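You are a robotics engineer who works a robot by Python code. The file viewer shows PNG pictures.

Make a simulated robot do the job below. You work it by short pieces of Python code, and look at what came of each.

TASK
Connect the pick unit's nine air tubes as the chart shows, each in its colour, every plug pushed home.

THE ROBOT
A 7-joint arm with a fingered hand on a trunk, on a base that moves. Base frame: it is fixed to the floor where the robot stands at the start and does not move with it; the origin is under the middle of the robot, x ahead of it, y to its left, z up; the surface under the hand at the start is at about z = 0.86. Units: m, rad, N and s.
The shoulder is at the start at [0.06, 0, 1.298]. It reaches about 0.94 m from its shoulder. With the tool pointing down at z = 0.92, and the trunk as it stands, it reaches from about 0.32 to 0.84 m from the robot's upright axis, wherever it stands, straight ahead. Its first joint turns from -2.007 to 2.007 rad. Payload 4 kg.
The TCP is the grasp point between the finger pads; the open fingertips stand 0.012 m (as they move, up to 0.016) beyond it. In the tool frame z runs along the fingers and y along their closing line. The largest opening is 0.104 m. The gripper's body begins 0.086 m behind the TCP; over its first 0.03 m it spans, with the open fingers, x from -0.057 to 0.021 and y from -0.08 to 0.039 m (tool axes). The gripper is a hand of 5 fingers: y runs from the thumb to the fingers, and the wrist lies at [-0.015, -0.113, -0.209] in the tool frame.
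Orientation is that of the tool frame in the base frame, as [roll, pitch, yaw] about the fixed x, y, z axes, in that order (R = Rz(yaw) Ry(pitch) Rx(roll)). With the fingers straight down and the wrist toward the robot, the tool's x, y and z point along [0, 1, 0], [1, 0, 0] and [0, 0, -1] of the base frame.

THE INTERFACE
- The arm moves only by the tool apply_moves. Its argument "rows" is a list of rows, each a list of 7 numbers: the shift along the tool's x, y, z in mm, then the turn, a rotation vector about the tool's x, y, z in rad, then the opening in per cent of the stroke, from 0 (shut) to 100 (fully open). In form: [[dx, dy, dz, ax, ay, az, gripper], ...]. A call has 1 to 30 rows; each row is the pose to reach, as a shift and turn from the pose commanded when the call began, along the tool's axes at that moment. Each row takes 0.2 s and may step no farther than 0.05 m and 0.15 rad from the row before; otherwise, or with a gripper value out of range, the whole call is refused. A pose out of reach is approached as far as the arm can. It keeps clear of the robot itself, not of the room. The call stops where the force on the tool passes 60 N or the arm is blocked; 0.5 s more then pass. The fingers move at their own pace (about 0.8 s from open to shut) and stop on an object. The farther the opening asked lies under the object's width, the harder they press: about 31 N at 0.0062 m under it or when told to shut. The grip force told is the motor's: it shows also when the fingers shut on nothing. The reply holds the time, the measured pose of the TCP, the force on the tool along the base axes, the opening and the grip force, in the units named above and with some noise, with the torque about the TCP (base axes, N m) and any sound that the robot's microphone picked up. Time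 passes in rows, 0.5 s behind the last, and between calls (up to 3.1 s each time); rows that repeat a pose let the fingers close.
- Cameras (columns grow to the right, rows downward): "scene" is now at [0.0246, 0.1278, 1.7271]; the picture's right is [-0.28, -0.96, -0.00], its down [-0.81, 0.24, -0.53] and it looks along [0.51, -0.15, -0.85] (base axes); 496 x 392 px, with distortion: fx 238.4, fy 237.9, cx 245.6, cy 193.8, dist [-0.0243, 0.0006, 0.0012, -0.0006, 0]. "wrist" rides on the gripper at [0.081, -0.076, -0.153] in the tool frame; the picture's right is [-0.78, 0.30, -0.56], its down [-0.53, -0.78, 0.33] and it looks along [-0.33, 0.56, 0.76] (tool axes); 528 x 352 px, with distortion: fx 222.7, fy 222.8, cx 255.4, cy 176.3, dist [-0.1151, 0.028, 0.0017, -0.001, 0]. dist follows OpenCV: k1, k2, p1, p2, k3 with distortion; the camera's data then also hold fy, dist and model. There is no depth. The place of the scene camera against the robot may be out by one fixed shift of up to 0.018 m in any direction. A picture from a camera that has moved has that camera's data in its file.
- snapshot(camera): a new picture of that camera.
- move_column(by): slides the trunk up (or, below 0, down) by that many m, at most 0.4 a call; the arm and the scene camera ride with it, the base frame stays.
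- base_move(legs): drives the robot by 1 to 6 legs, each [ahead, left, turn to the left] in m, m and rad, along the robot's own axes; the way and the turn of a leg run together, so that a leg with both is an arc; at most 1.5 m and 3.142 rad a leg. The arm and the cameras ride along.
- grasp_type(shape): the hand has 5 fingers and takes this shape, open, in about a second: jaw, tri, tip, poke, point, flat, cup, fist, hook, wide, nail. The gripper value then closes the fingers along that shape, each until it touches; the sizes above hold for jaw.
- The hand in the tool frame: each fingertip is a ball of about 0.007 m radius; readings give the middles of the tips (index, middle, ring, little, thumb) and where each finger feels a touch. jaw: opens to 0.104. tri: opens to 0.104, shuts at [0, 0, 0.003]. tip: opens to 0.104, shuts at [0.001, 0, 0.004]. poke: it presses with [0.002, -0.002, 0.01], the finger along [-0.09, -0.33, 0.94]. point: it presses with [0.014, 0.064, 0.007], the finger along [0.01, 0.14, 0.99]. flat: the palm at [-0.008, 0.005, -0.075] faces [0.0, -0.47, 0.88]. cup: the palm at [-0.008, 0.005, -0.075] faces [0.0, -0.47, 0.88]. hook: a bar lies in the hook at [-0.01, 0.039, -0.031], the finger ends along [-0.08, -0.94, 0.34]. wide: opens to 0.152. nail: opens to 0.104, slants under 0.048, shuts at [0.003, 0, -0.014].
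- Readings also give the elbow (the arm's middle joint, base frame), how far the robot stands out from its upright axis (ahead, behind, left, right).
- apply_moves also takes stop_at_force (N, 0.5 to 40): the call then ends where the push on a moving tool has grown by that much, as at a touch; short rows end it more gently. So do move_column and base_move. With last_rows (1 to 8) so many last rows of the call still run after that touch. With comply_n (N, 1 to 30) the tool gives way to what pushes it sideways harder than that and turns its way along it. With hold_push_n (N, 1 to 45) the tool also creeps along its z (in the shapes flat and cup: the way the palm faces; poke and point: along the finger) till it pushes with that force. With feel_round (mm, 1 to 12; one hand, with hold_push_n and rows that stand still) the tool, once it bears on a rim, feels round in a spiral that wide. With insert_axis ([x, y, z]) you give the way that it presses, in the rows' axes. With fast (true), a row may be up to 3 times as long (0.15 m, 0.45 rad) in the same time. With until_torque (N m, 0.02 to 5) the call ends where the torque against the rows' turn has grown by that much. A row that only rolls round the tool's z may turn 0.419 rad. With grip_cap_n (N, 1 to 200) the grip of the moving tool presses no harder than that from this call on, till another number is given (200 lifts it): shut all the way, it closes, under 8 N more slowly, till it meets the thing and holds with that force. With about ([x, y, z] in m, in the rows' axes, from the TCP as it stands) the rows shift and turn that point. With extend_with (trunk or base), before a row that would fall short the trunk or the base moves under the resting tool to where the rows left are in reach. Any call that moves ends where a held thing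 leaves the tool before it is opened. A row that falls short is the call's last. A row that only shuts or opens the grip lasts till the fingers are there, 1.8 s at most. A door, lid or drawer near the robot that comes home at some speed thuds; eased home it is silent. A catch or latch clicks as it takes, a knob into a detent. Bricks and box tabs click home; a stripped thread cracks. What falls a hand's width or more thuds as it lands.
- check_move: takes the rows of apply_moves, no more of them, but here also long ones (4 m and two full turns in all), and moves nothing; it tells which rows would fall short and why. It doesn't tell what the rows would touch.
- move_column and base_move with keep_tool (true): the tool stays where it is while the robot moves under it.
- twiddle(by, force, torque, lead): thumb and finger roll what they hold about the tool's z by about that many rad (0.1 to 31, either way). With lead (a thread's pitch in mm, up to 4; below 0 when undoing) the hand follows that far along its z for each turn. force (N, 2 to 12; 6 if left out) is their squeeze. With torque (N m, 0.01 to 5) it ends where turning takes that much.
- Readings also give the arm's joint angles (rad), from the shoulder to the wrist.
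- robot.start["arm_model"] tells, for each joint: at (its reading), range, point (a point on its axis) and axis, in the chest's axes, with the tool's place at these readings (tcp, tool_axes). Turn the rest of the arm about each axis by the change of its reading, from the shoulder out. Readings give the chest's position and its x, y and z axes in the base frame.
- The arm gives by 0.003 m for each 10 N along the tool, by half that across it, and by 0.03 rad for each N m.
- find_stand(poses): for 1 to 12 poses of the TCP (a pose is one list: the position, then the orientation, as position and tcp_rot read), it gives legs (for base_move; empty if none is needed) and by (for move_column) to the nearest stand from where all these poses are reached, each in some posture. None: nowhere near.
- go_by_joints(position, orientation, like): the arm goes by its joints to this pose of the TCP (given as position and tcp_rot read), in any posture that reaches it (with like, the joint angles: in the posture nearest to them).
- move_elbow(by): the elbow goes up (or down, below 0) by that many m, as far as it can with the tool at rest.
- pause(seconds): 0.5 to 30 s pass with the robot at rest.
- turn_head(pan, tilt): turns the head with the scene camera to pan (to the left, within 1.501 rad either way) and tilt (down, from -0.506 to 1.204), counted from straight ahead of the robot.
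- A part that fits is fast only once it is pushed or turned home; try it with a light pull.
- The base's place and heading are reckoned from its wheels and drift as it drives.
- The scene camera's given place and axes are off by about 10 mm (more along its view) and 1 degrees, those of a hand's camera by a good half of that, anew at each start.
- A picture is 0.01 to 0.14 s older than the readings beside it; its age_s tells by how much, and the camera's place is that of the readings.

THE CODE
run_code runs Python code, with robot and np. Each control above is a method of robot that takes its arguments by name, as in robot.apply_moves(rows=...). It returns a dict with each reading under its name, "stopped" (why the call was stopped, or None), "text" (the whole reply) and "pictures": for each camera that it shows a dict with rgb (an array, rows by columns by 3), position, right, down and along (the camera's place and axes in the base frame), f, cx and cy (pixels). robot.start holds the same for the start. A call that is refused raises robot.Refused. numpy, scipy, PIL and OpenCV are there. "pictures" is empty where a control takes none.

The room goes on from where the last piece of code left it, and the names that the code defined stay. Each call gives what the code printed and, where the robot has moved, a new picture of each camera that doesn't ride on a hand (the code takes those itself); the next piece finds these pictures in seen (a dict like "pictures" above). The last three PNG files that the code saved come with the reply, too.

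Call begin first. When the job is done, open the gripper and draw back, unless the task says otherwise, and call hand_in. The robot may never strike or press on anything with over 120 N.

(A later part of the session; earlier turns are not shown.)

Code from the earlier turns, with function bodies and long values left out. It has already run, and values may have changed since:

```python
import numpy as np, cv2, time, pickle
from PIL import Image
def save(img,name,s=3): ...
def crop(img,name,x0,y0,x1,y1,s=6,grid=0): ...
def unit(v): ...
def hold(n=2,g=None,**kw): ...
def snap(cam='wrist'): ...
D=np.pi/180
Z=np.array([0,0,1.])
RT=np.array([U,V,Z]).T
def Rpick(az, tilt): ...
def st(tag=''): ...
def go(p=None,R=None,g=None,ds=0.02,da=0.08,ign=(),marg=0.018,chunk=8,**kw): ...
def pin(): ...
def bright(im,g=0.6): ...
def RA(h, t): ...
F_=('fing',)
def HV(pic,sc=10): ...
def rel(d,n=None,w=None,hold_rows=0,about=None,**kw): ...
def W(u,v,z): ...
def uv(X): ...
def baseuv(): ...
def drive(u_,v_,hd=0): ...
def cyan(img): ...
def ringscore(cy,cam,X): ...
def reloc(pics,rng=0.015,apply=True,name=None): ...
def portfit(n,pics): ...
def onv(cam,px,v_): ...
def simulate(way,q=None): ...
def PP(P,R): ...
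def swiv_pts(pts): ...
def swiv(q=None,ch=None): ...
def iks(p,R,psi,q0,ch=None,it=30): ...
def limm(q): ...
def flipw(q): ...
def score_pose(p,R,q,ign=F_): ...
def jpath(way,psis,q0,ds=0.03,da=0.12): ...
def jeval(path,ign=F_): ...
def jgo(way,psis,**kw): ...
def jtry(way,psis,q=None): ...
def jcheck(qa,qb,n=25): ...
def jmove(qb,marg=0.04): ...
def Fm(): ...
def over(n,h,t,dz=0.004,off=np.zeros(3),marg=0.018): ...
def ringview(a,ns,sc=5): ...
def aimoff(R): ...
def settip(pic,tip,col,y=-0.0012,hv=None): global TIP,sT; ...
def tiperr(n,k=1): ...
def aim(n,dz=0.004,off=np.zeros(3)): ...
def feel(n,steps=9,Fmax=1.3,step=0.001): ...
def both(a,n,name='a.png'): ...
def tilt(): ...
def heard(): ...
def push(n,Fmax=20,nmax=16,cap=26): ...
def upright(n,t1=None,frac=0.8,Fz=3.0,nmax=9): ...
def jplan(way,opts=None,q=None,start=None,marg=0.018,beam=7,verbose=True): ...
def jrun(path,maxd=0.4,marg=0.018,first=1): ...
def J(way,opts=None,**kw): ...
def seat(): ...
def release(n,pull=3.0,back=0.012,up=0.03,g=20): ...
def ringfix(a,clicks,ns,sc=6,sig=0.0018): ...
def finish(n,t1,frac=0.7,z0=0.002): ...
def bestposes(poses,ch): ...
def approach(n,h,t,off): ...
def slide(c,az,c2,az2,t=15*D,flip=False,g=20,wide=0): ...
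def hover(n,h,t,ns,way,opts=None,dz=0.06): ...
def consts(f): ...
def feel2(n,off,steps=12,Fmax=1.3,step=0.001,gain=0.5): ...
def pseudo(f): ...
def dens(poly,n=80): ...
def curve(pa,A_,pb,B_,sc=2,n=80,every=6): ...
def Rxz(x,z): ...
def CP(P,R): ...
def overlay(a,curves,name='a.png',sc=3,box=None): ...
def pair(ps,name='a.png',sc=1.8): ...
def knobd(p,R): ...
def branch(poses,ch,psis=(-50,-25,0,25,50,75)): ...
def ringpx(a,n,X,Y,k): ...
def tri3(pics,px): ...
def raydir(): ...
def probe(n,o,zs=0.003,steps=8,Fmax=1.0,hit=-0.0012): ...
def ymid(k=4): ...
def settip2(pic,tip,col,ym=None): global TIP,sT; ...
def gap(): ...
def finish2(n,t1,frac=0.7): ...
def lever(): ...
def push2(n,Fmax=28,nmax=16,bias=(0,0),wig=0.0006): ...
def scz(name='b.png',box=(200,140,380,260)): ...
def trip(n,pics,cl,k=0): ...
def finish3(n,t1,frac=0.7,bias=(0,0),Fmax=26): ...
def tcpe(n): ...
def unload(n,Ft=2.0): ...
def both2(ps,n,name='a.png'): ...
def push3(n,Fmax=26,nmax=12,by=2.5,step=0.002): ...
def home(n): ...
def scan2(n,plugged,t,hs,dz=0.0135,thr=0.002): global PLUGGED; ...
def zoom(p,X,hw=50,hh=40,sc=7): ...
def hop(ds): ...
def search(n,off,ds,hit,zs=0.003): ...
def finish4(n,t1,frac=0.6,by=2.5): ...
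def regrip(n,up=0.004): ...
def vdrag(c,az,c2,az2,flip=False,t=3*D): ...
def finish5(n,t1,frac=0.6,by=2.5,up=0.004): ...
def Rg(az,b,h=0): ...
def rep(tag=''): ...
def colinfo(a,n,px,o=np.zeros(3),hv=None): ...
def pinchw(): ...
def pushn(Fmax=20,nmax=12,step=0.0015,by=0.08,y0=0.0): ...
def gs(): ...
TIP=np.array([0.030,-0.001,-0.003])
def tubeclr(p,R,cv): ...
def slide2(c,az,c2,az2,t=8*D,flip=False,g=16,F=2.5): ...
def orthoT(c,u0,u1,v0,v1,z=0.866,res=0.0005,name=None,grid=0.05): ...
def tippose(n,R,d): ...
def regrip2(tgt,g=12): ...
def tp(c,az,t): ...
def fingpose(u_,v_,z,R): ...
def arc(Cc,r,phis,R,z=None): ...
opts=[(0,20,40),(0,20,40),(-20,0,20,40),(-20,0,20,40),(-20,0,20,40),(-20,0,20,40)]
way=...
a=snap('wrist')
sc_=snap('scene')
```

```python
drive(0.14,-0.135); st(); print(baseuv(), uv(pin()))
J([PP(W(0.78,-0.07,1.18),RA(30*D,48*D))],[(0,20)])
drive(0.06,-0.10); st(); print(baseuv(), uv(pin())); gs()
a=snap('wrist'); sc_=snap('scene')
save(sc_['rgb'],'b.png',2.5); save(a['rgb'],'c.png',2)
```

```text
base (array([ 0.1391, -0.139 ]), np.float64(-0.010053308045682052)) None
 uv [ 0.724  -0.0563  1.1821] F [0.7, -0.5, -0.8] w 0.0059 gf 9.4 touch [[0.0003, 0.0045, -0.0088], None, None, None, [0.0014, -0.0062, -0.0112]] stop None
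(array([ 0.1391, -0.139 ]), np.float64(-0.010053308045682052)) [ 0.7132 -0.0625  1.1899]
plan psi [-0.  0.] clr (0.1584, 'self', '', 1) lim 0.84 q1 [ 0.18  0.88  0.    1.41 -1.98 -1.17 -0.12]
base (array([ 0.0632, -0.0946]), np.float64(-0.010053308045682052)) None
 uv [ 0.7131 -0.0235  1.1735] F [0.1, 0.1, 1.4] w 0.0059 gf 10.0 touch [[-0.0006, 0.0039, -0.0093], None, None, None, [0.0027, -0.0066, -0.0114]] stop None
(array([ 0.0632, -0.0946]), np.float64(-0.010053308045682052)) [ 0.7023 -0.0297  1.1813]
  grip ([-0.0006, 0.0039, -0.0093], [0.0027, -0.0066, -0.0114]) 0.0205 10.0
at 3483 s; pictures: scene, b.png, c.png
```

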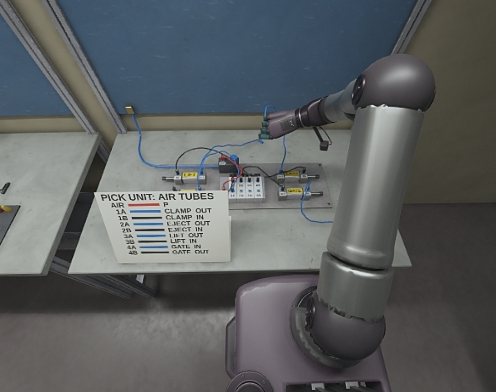

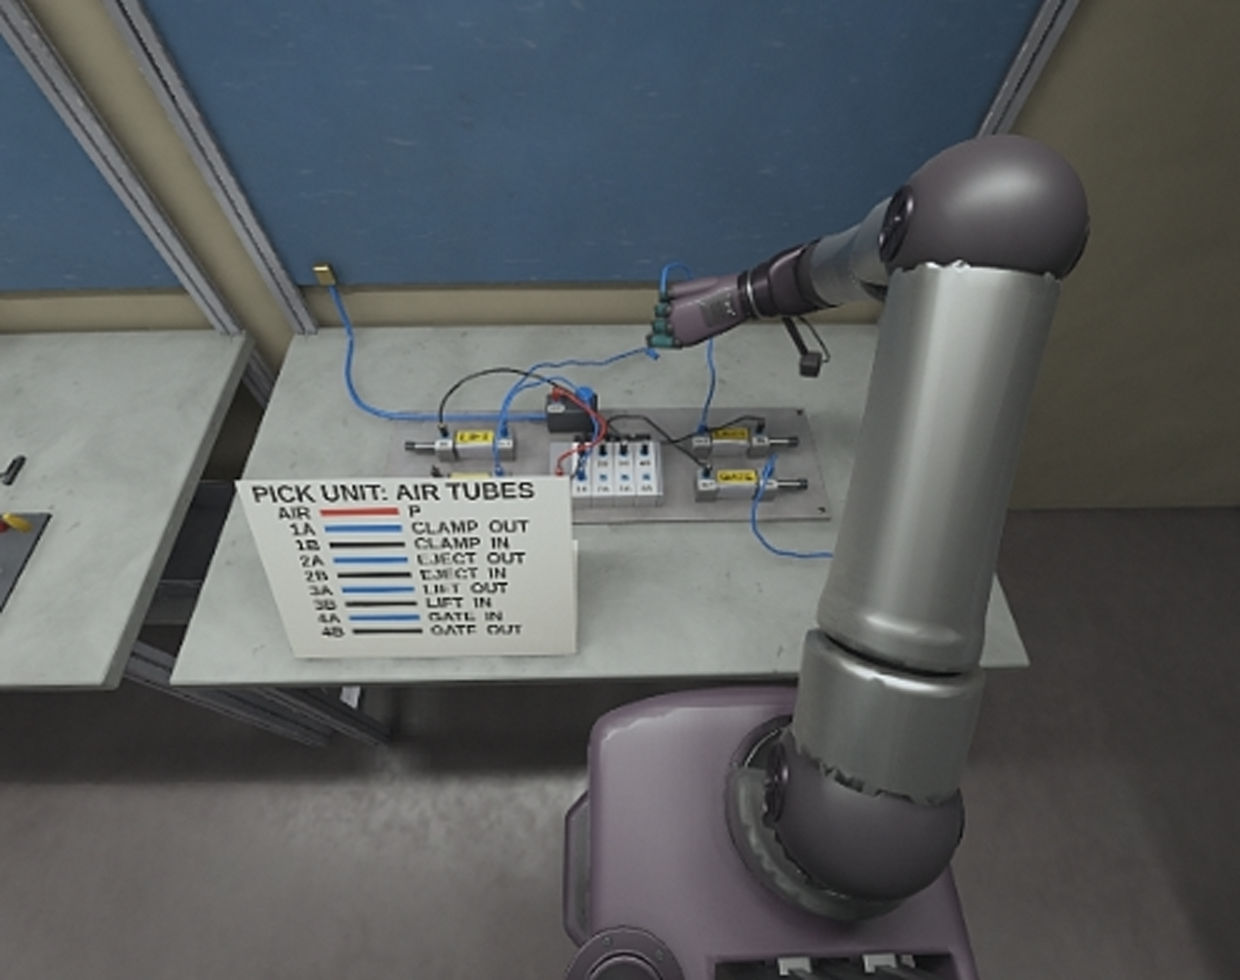

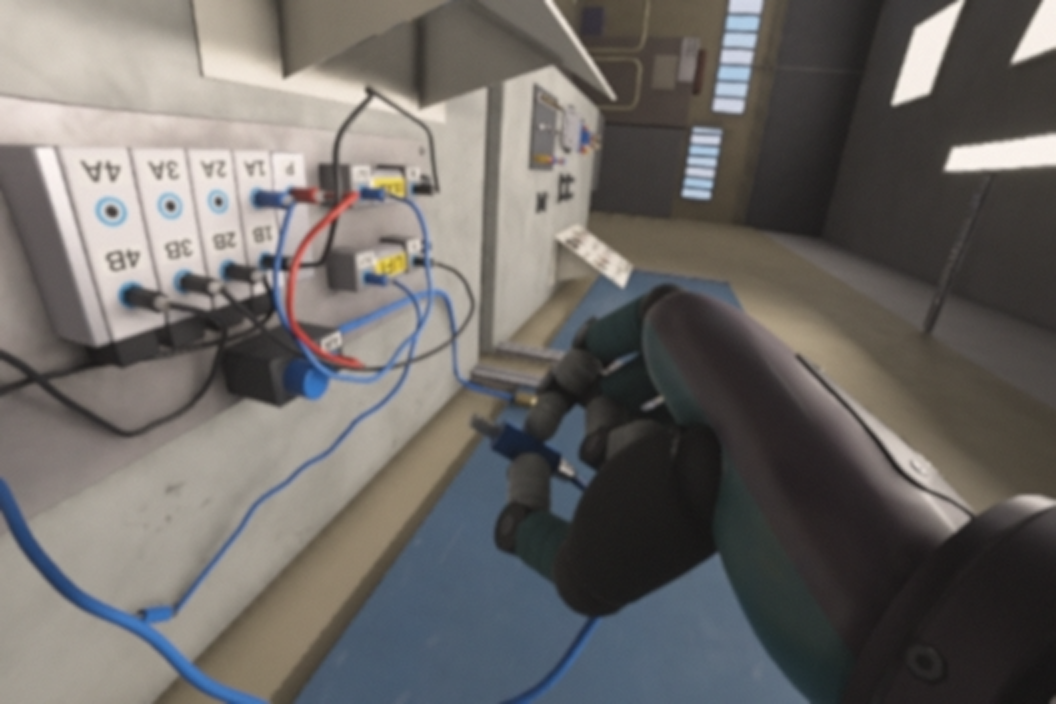

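```python
J([PP(W(0.67,0.06,1.12),RA(33*D,48*D))],[(0,20)]); hold(4); v0=snap('wrist'); st()
J([PP(W(0.63,0.0,1.06),RA(33*D,56*D))],[(0,20)]); hold(4); v1=snap('wrist'); st()
reloc([v0,v1],name='a.png')
pair([v0,v1],'b.png')
n='2A'
Image.fromarray(np.vstack([ringview(p,['2A','3A','4A'],6) for p in (v0,v1)])).save('c.png')
```

```text
plan psi [0. 0.] clr (0.1119, 'chart', 'h10', 3) lim 0.88 q1 [ 0.02  0.93  0.    1.54 -1.83 -1.04 -0.28]
 uv [0.6809 0.0675 1.1122] F [-0.12, -0.21, -0.01] w 0.0059 gf 10.1 touch [[-0.0002, 0.0044, -0.0092], None, None, None, [0.002, -0.0067, -0.0106]] stop None
plan psi [1. 0.] clr (0.1079, 'chart', 'h10', 0) lim 0.88 q1 [ 0.18  1.06  0.    1.66 -1.71 -1.12 -0.71]
 uv [0.6412 0.0074 1.0549] F [-0.3, -0.08, -0.19] w 0.0059 gf 10.3 touch [[0.0001, 0.0044, -0.0086], None, None, None, [0.004, -0.0067, -0.0107]] stop None
reloc mm,mm,deg [-1.3171  2.1493  0.8247] score 30.0 [['2A', '3A'], ['2A', '3A', '4A']]
at 3490 s; pictures: scene, a.png, b.png, c.png
```

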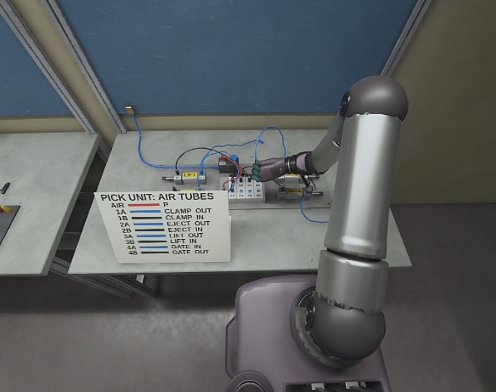

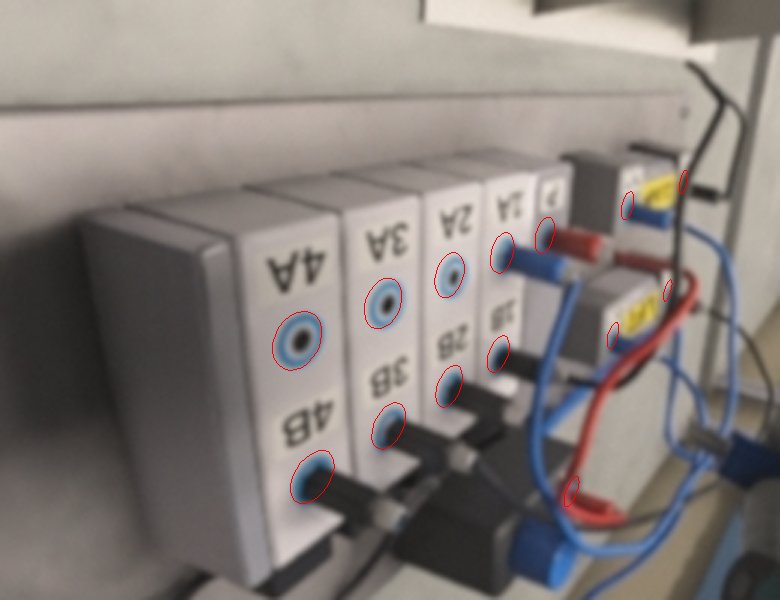

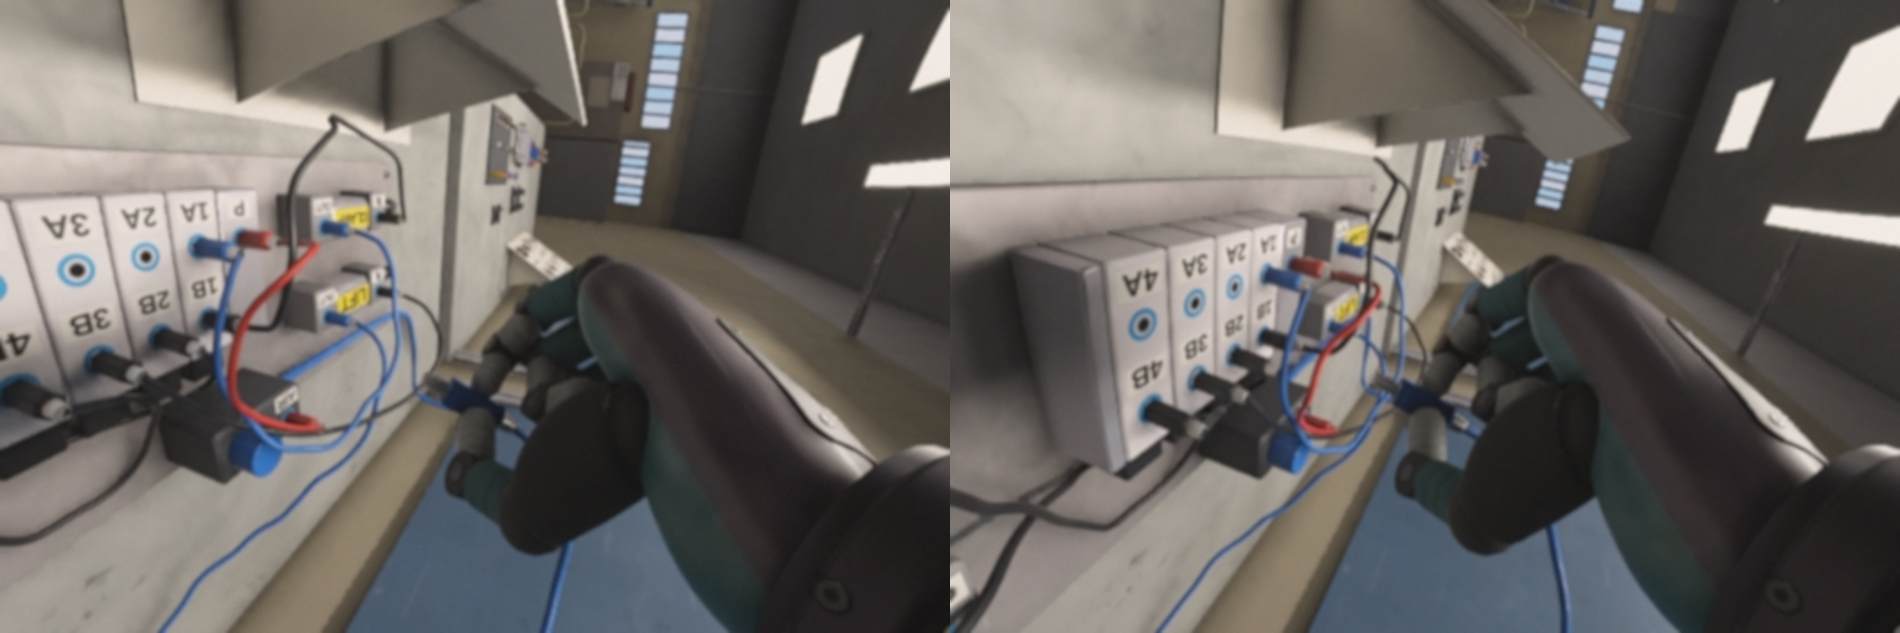

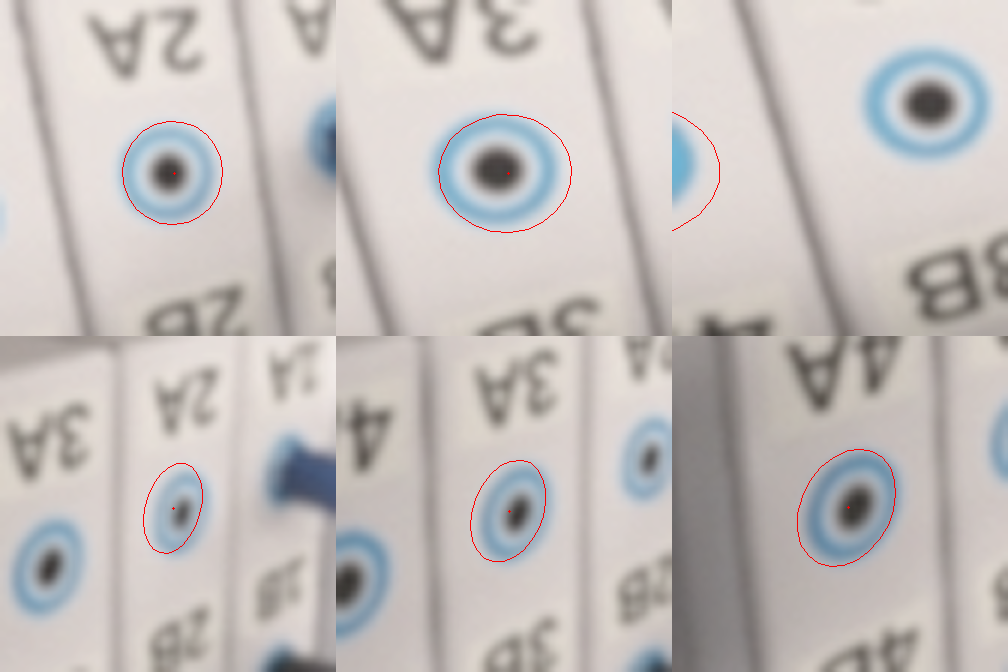

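```python
R=RA(33*D,72*D); hh=unit(R[:,2]*[1,1,0]); yh=R[:,1].copy()
print(hh@RT,yh@RT)
J([tippose(n,RA(33*D,66*D),-hh*0.03-yh*0.03+Z*0.08),tippose(n,R,-hh*0.025-yh*0.025+Z*0.04)],[(0,20,40),(0,20,40)])
hold(5,0,grip_cap_n=24); a=snap('wrist'); st(); gs(); print(swiv()/D)
Image.fromarray(bright(HV(a).im,0.6)).save('a.png')
save(a['rgb'],'b.png',2)
Image.fromarray(np.hstack([ringview(p,[n],6) for p in (v0,v1,a)])).save('c.png')
```

```text
[0.8387 0.5446 0.    ] [-0.5446  0.8387  0.    ]
plan psi [1. 0. 0.] clr (0.0803, 'gate', 'h58', 3) lim 0.71 q1 [ 0.15  1.37  0.    1.54 -1.49 -1.29 -1.14]
 uv [0.6372 0.0364 0.9789] F [0.01, 0.27, -0.25] w 0.0059 gf 10.9 touch [[0.001, 0.0043, -0.0086], None, None, None, [0.0015, -0.0073, -0.0105]] stop None
  grip ([0.001, 0.0043, -0.0086], [0.0015, -0.0073, -0.0105]) 0.0202 10.9
0.8847997567307658
at 3494 s; pictures: scene, a.png, b.png, c.png
```

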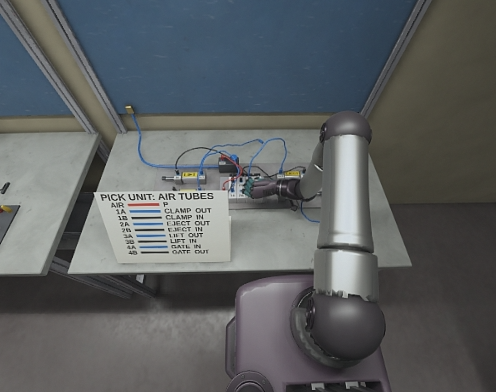

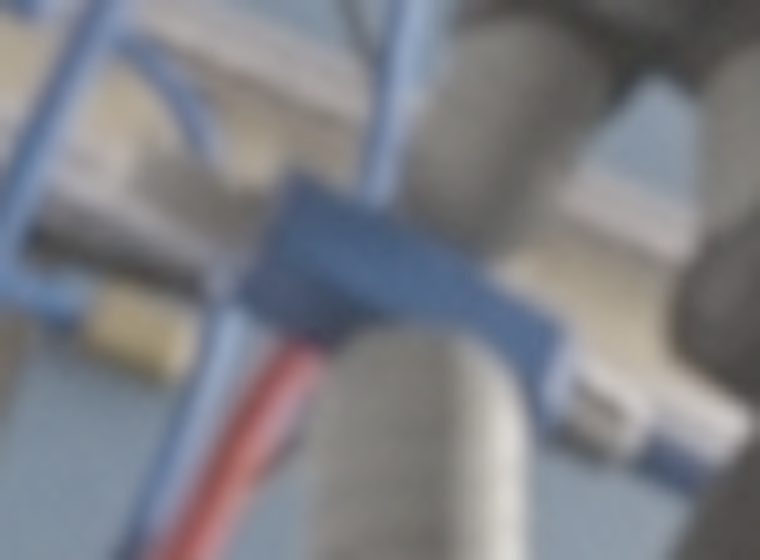

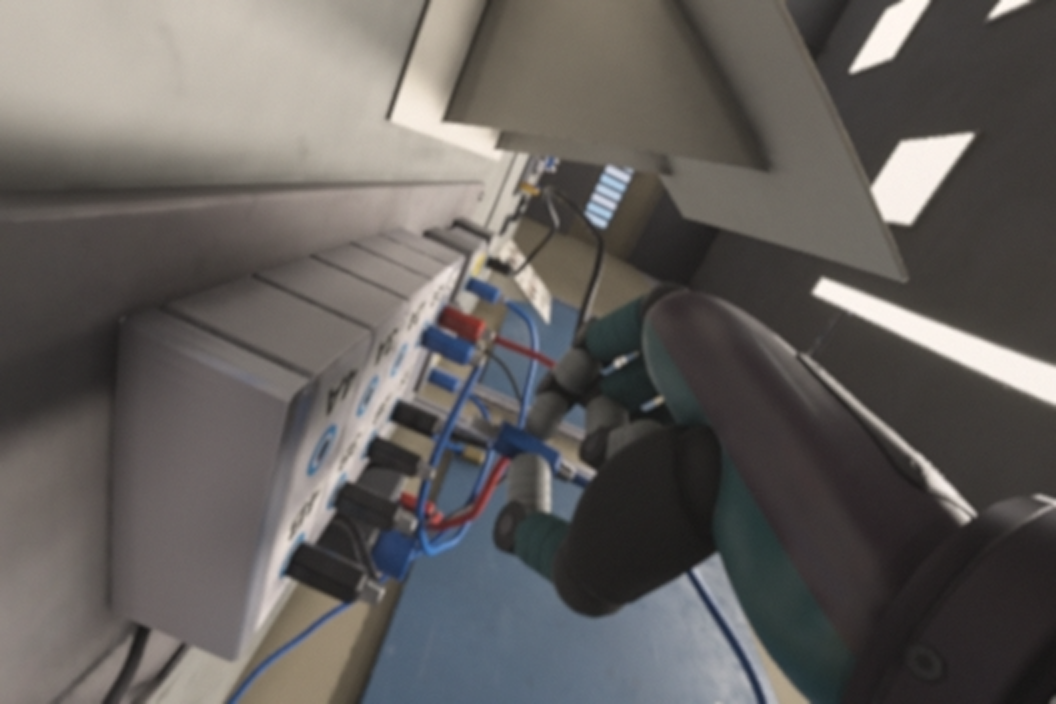

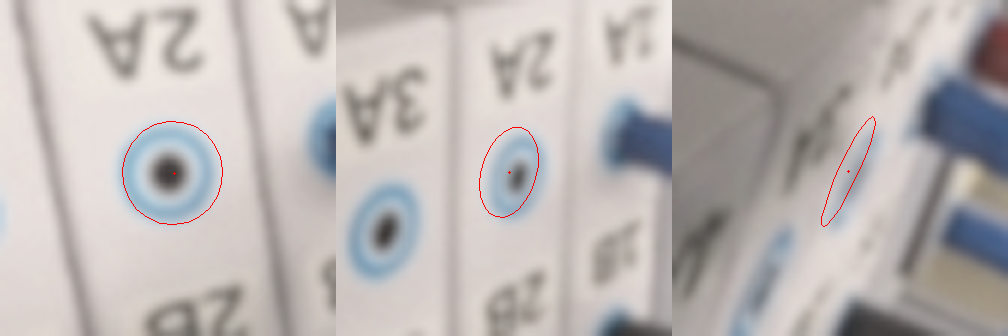

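```python
o3=trip(n,[v0,v1,a],[(168,173),(182,177),(185,180)])
settip2(a,(135,168),(640,434))
Image.fromarray(np.hstack([bright(HV(p).dot(TIP,r=2).im,0.6) for p in (v1,a)])).save('a.png')
print(raydir()@RT)
```

```text
2A off [-0.6 -2.1  2.4] [array([0.5, 0.2]), array([-0.7, -0.2]), array([0.5, 0.1])]
ym -0.0014 TIP [ 0.0273 -0.0011 -0.006 ] theta 81.4 len 0.0459 axis z -0.0096
[0.519  0.8548 0.    ]
at 3495 s; pictures: scene, a.png
```

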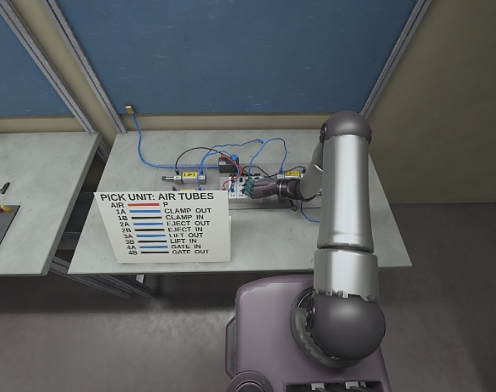

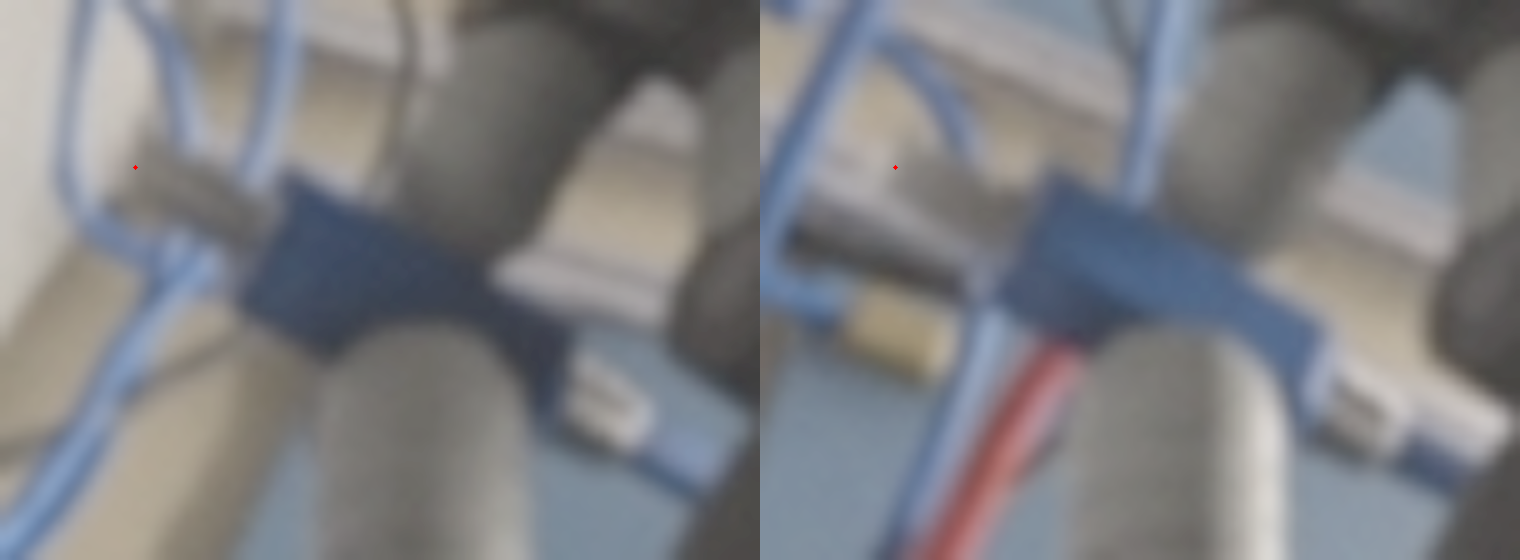

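```python
settip2(a,(128,166),(640,434),ym=-0.0012)
off=o3*[1,1,0]+raydir()*(-0.0045); hit=o3[2]-0.0015
R=RA(33*D,74*D)
go(*tippose(n,R,off-hh*0.012-yh*0.012+Z*0.02),ds=0.008,da=0.04,ign=F_,marg=0.014)
a=approach(n,33,74,off+Z*0.003); st(); gs()
save(a['rgb'],'c.png',2)
```

```text
ym -0.0012 TIP [ 0.0275 -0.0009 -0.0051] theta 81.1 len 0.0466 axis z -0.0089
[(0.0196, 'plug1A', 'h2'), (0.0243, 'plug3B', 'h14'), (0.0272, 'manif', 'h3')]
 uv [0.6411 0.0649 0.9493] F [-0.11, 0.08, -0.13] w 0.0059 gf 10.8 touch [[0.001, 0.0038, -0.0091], None, None, None, [0.0028, -0.0068, -0.0105]] stop None
  grip ([0.001, 0.0038, -0.0091], [0.0028, -0.0068, -0.0105]) 0.0202 10.8
at 3498 s; pictures: scene, b.png, c.png
```

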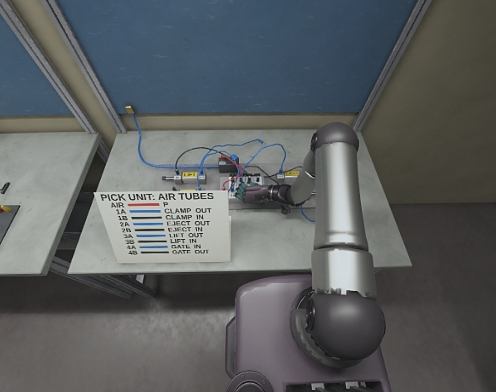

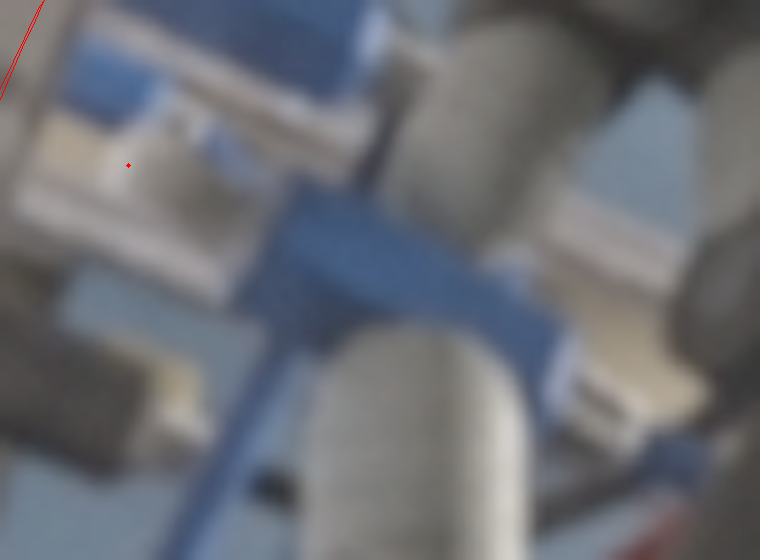

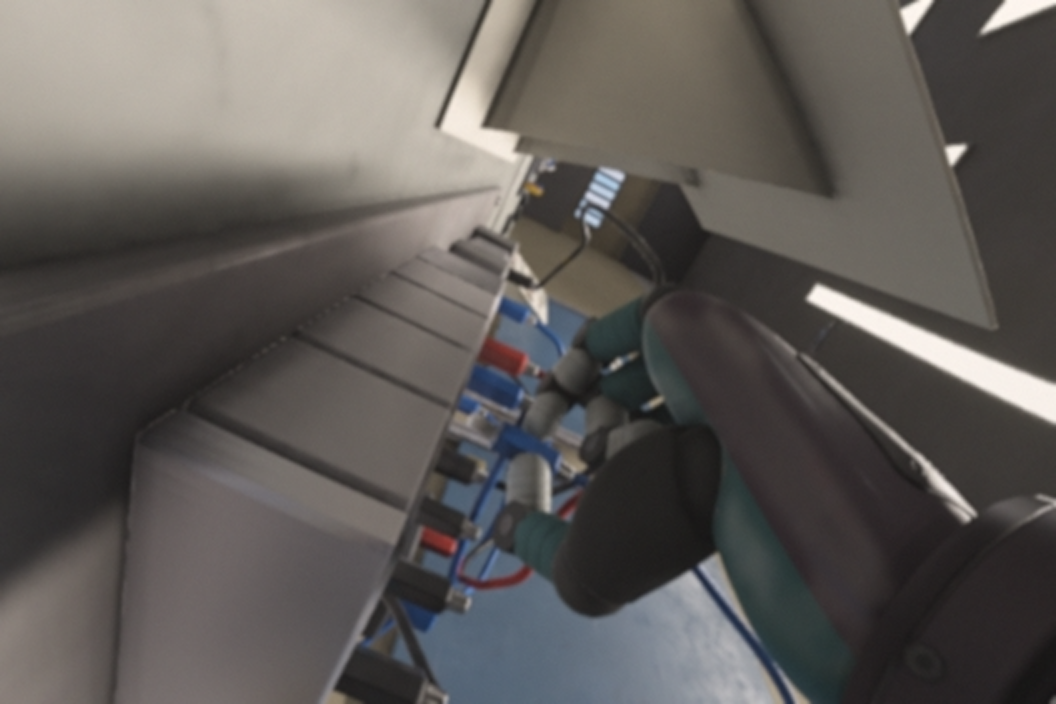

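```python
ok,a=probe(n,off,zs=0.005,steps=10,hit=hit); print(ok); both(a,n)
```

```text
aim err [ 1.  -0.8  0.8] F0 [-0.08  0.28 -0.43]
  feel cmd 4.0 [-0.  -0.4  3.5] F [ 0.  -0.3  0.2] gf 11.4 w 0.0059
  feel cmd 3.0 [-0.  -0.4  3.4] F [ 0.2 -0.  -0.1] gf 10.9 w 0.0059
  feel cmd 2.0 [ 0.5 -1.   1.9] F [ 0.4 -0.  -0.1] gf 11.4 w 0.0056
  feel cmd 1.0 [-0.6  1.2  1.9] F [0.  0.2 0. ] gf 11.3 w 0.0056
  feel cmd 0.0 [0.3 1.  1.6] F [0.1 0.2 0.6] gf 10.5 w 0.0056
  feel cmd -1.0 [-0.3 -0.8 -0.5] F [0.5 2.  1.3] gf 23.8 w 0.0048
True
at 3507 s; pictures: scene, a.png
```

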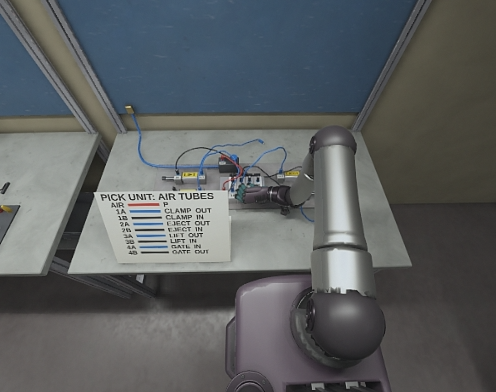

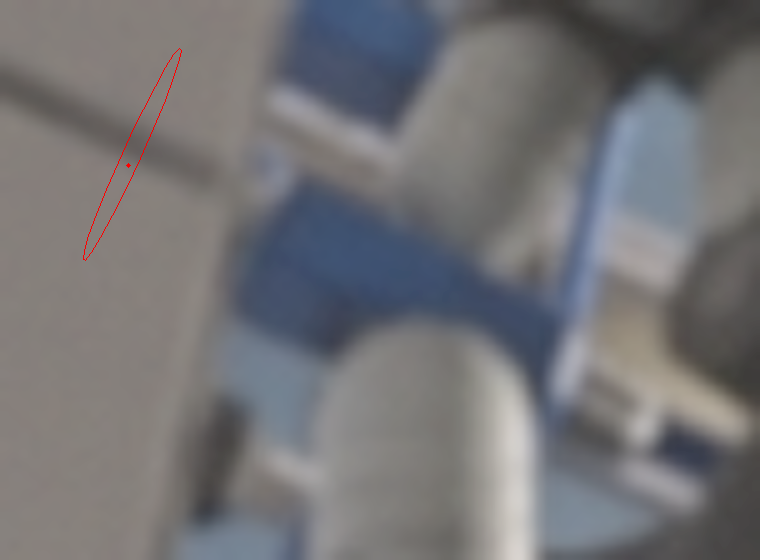

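```python
gs(); st(); hold(3,0,grip_cap_n=30); rep('30'); pushn(5,5,0.001,0); gs(); print(pinchw())
a=snap('wrist'); both(a,n)
```

```text
grip ([0.0041, 0.0057, -0.0077], [0.0029, -0.0079, -0.0086]) 0.021 23.8
 uv [0.6417 0.0653 0.9391] F [0.5, 1.99, 1.32] w 0.0048 gf 23.8 touch [[0.0041, 0.0057, -0.0077], None, None, None, [0.0029, -0.0079, -0.0086]] stop None
30 h 6.5 y -1.8 z 24.6 | Fh 1.5 Fy 1.3 Fz 1.0 [0.0028, 0.0098, -0.0126] [0.0016, -0.0119, -0.0152] 13.0 []
dn h 6.1 y -1.7 z 24.0 | Fh 1.0 Fy 0.4 Fz 0.9 [0.004, 0.0091, -0.013] [0.0025, -0.012, -0.0142] 14.0 []
dn h 6.4 y -1.8 z 23.7 | Fh 0.6 Fy -0.8 Fz 2.1 [0.0039, 0.0092, -0.0121] [0.0034, -0.0117, -0.0141] 30.4 []
dn h 7.0 y -1.7 z 22.7 | Fh 1.0 Fy -1.4 Fz 3.7 [0.0039, 0.0092, -0.0121] [0.0033, -0.0119, -0.0137] 29.7 []
dn h 7.0 y -0.2 z 20.9 | Fh 0.8 Fy -1.1 Fz 3.9 [0.0039, 0.0092, -0.0121] [0.0033, -0.0119, -0.0137] 30.4 []
dn h 7.1 y -0.3 z 20.6 | Fh 0.3 Fy 0.0 Fz 4.2 [0.0039, 0.0092, -0.0121] [0.0033, -0.0119, -0.0137] 30.0 []
  grip ([0.0044, 0.0038, -0.008], [0.0025, -0.0068, -0.0091]) 0.0212 30.0
[-0.5 -0.3 17.2]
at 3514 s; pictures: scene, a.png
```

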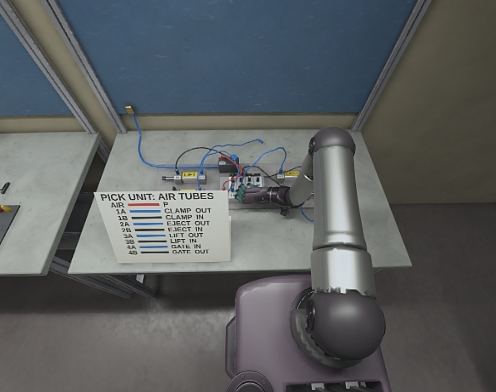

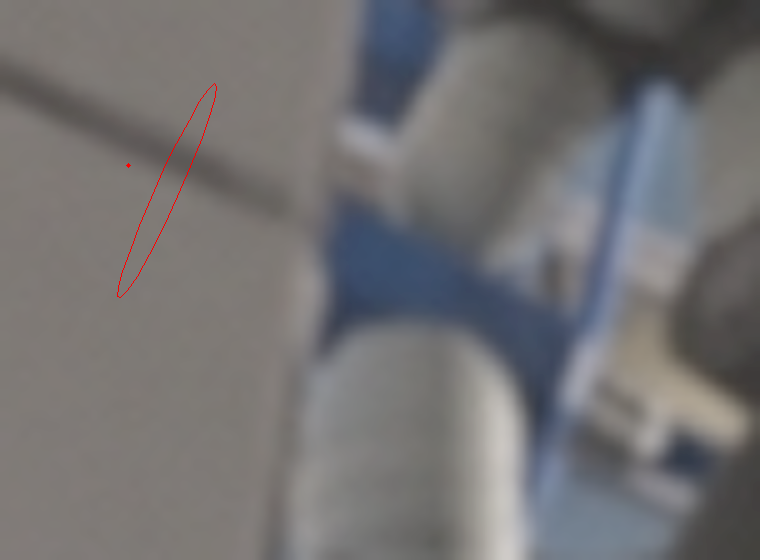

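```python
colinfo(a,n,(655,434),o3)
sn=pushn(21,14,by=0.12); print(sn); gs(); print(pinchw())
a=snap('wrist'); both(a,n)
```

```text
height 40.5  lateral(left of ray) -1.2 ray az 57
dn h 7.1 y -1.2 z 20.6 | Fh 0.3 Fy 0.2 Fz 6.3 [0.0039, 0.0092, -0.0121] [0.0033, -0.0119, -0.0137] 30.1 []
dn h 7.7 y -1.2 z 20.2 | Fh -1.2 Fy 0.7 Fz 9.3 [0.0039, 0.0092, -0.0121] [0.003, -0.012, -0.0152] 29.7 []
dn h 8.3 y -1.6 z 19.7 | Fh -1.3 Fy 0.8 Fz 11.3 [0.0039, 0.0092, -0.0121] [0.003, -0.012, -0.0152] 29.8 []
dn h 8.3 y -1.8 z 18.6 | Fh -1.1 Fy 2.3 Fz 13.2 [0.0039, 0.0092, -0.0121] [0.003, -0.012, -0.0152] 29.9 []
dn h 8.0 y -1.6 z 17.1 | Fh -0.7 Fy 2.0 Fz 14.5 [0.0039, 0.0092, -0.0121] [0.0029, -0.0119, -0.0145] 30.0 []
dn h 7.8 y -2.1 z 14.9 | Fh -1.5 Fy 3.3 Fz 12.8 [0.0039, 0.0092, -0.0121] [0.0031, -0.0124, -0.0146] 29.4 ['heard: snap']
True
  grip ([0.003, 0.0052, -0.0093], [0.0013, -0.007, -0.0099]) 0.0218 29.4
[-0.4 -1.5 13.1]
at 3518 s; pictures: scene, a.png
```

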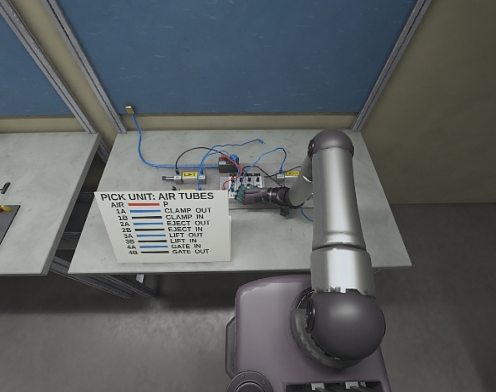

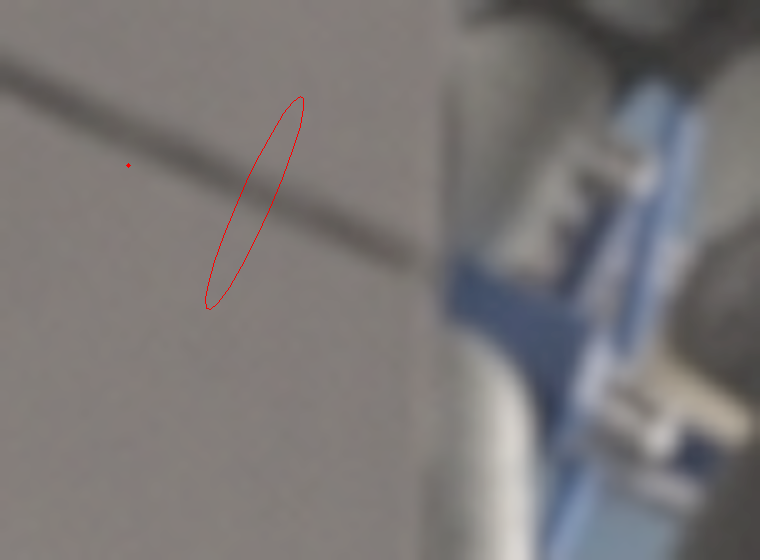

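```python
colinfo(a,n,(670,440),o3)
ok=release(n,back=0.03,up=0.02,g=15); print(ok)
rel(-hh*0.02-yh*0.02+Z*0.02,4); rel(Z*0.04,4); st()
a=snap('wrist'); save(a['rgb'],'b.png',2)
```

```text
height 35.3  lateral(left of ray) -3.3 ray az 57
pull [ 1.29  0.19 -5.15] steps 2 tip [-3.3 -5.5 -9.9]
released uv [0.6163 0.0519 0.9487] F [0.3, -0.9, -0.9] w 0.0166 gf 0.0 touch None stop None
True
 uv [0.6092 0.0231 1.0105] F [1.2, -0.6, -0.3] w 0.0166 gf 0.0 touch None stop None
at 3528 s; pictures: scene, b.png
```

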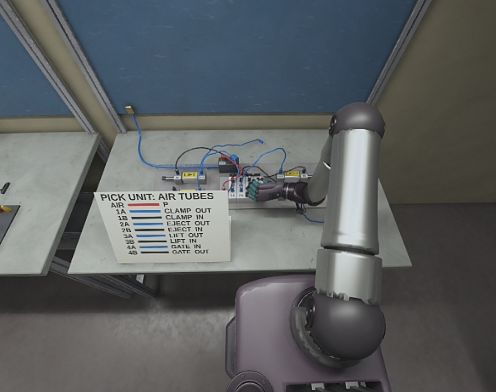

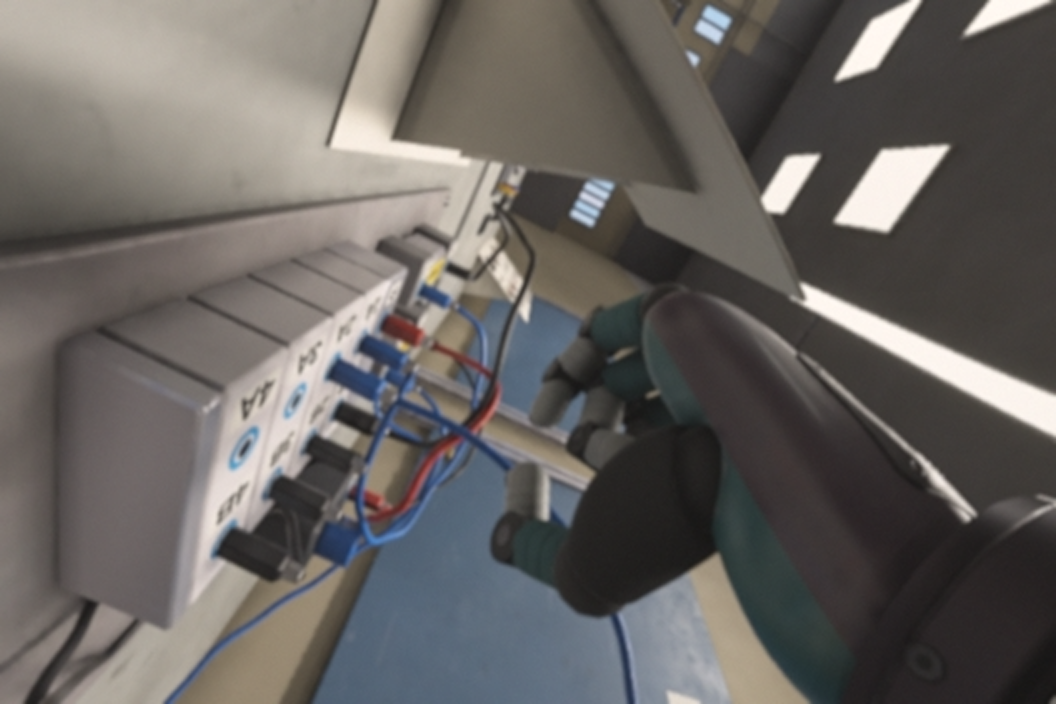

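```python
J([PP(W(0.57,-0.03,1.08),RA(33*D,62*D)),PP(W(0.60,-0.02,1.2),RA(33*D,45*D))],[(0,20),(0,20)])
hold(3); s0=snap('wrist')
J([PP(W(0.70,0.05,1.22),RA(10*D,35*D))],[(0,20)])
hold(3); s1=snap('wrist'); sc_=snap('scene')
save(s0['rgb'],'a.png',2); save(s1['rgb'],'b.png',2); crop(sc_['rgb'],'c.png',140,110,370,240,5)
```

```text
plan psi [-0.  0.  0.] clr (0.1067, 'chart', 'h34', 0) lim 0.72 q1 [ 0.19  0.64  0.    1.75 -2.02 -1.16 -0.2 ]
plan psi [-0.  0.] clr (0.1394, 'chart', 'h6', 0) lim 0.85 q1 [-0.05  0.69  0.    1.52 -2.01 -0.82  0.44]
at 3537 s; pictures: scene, a.png, b.png, c.png
```

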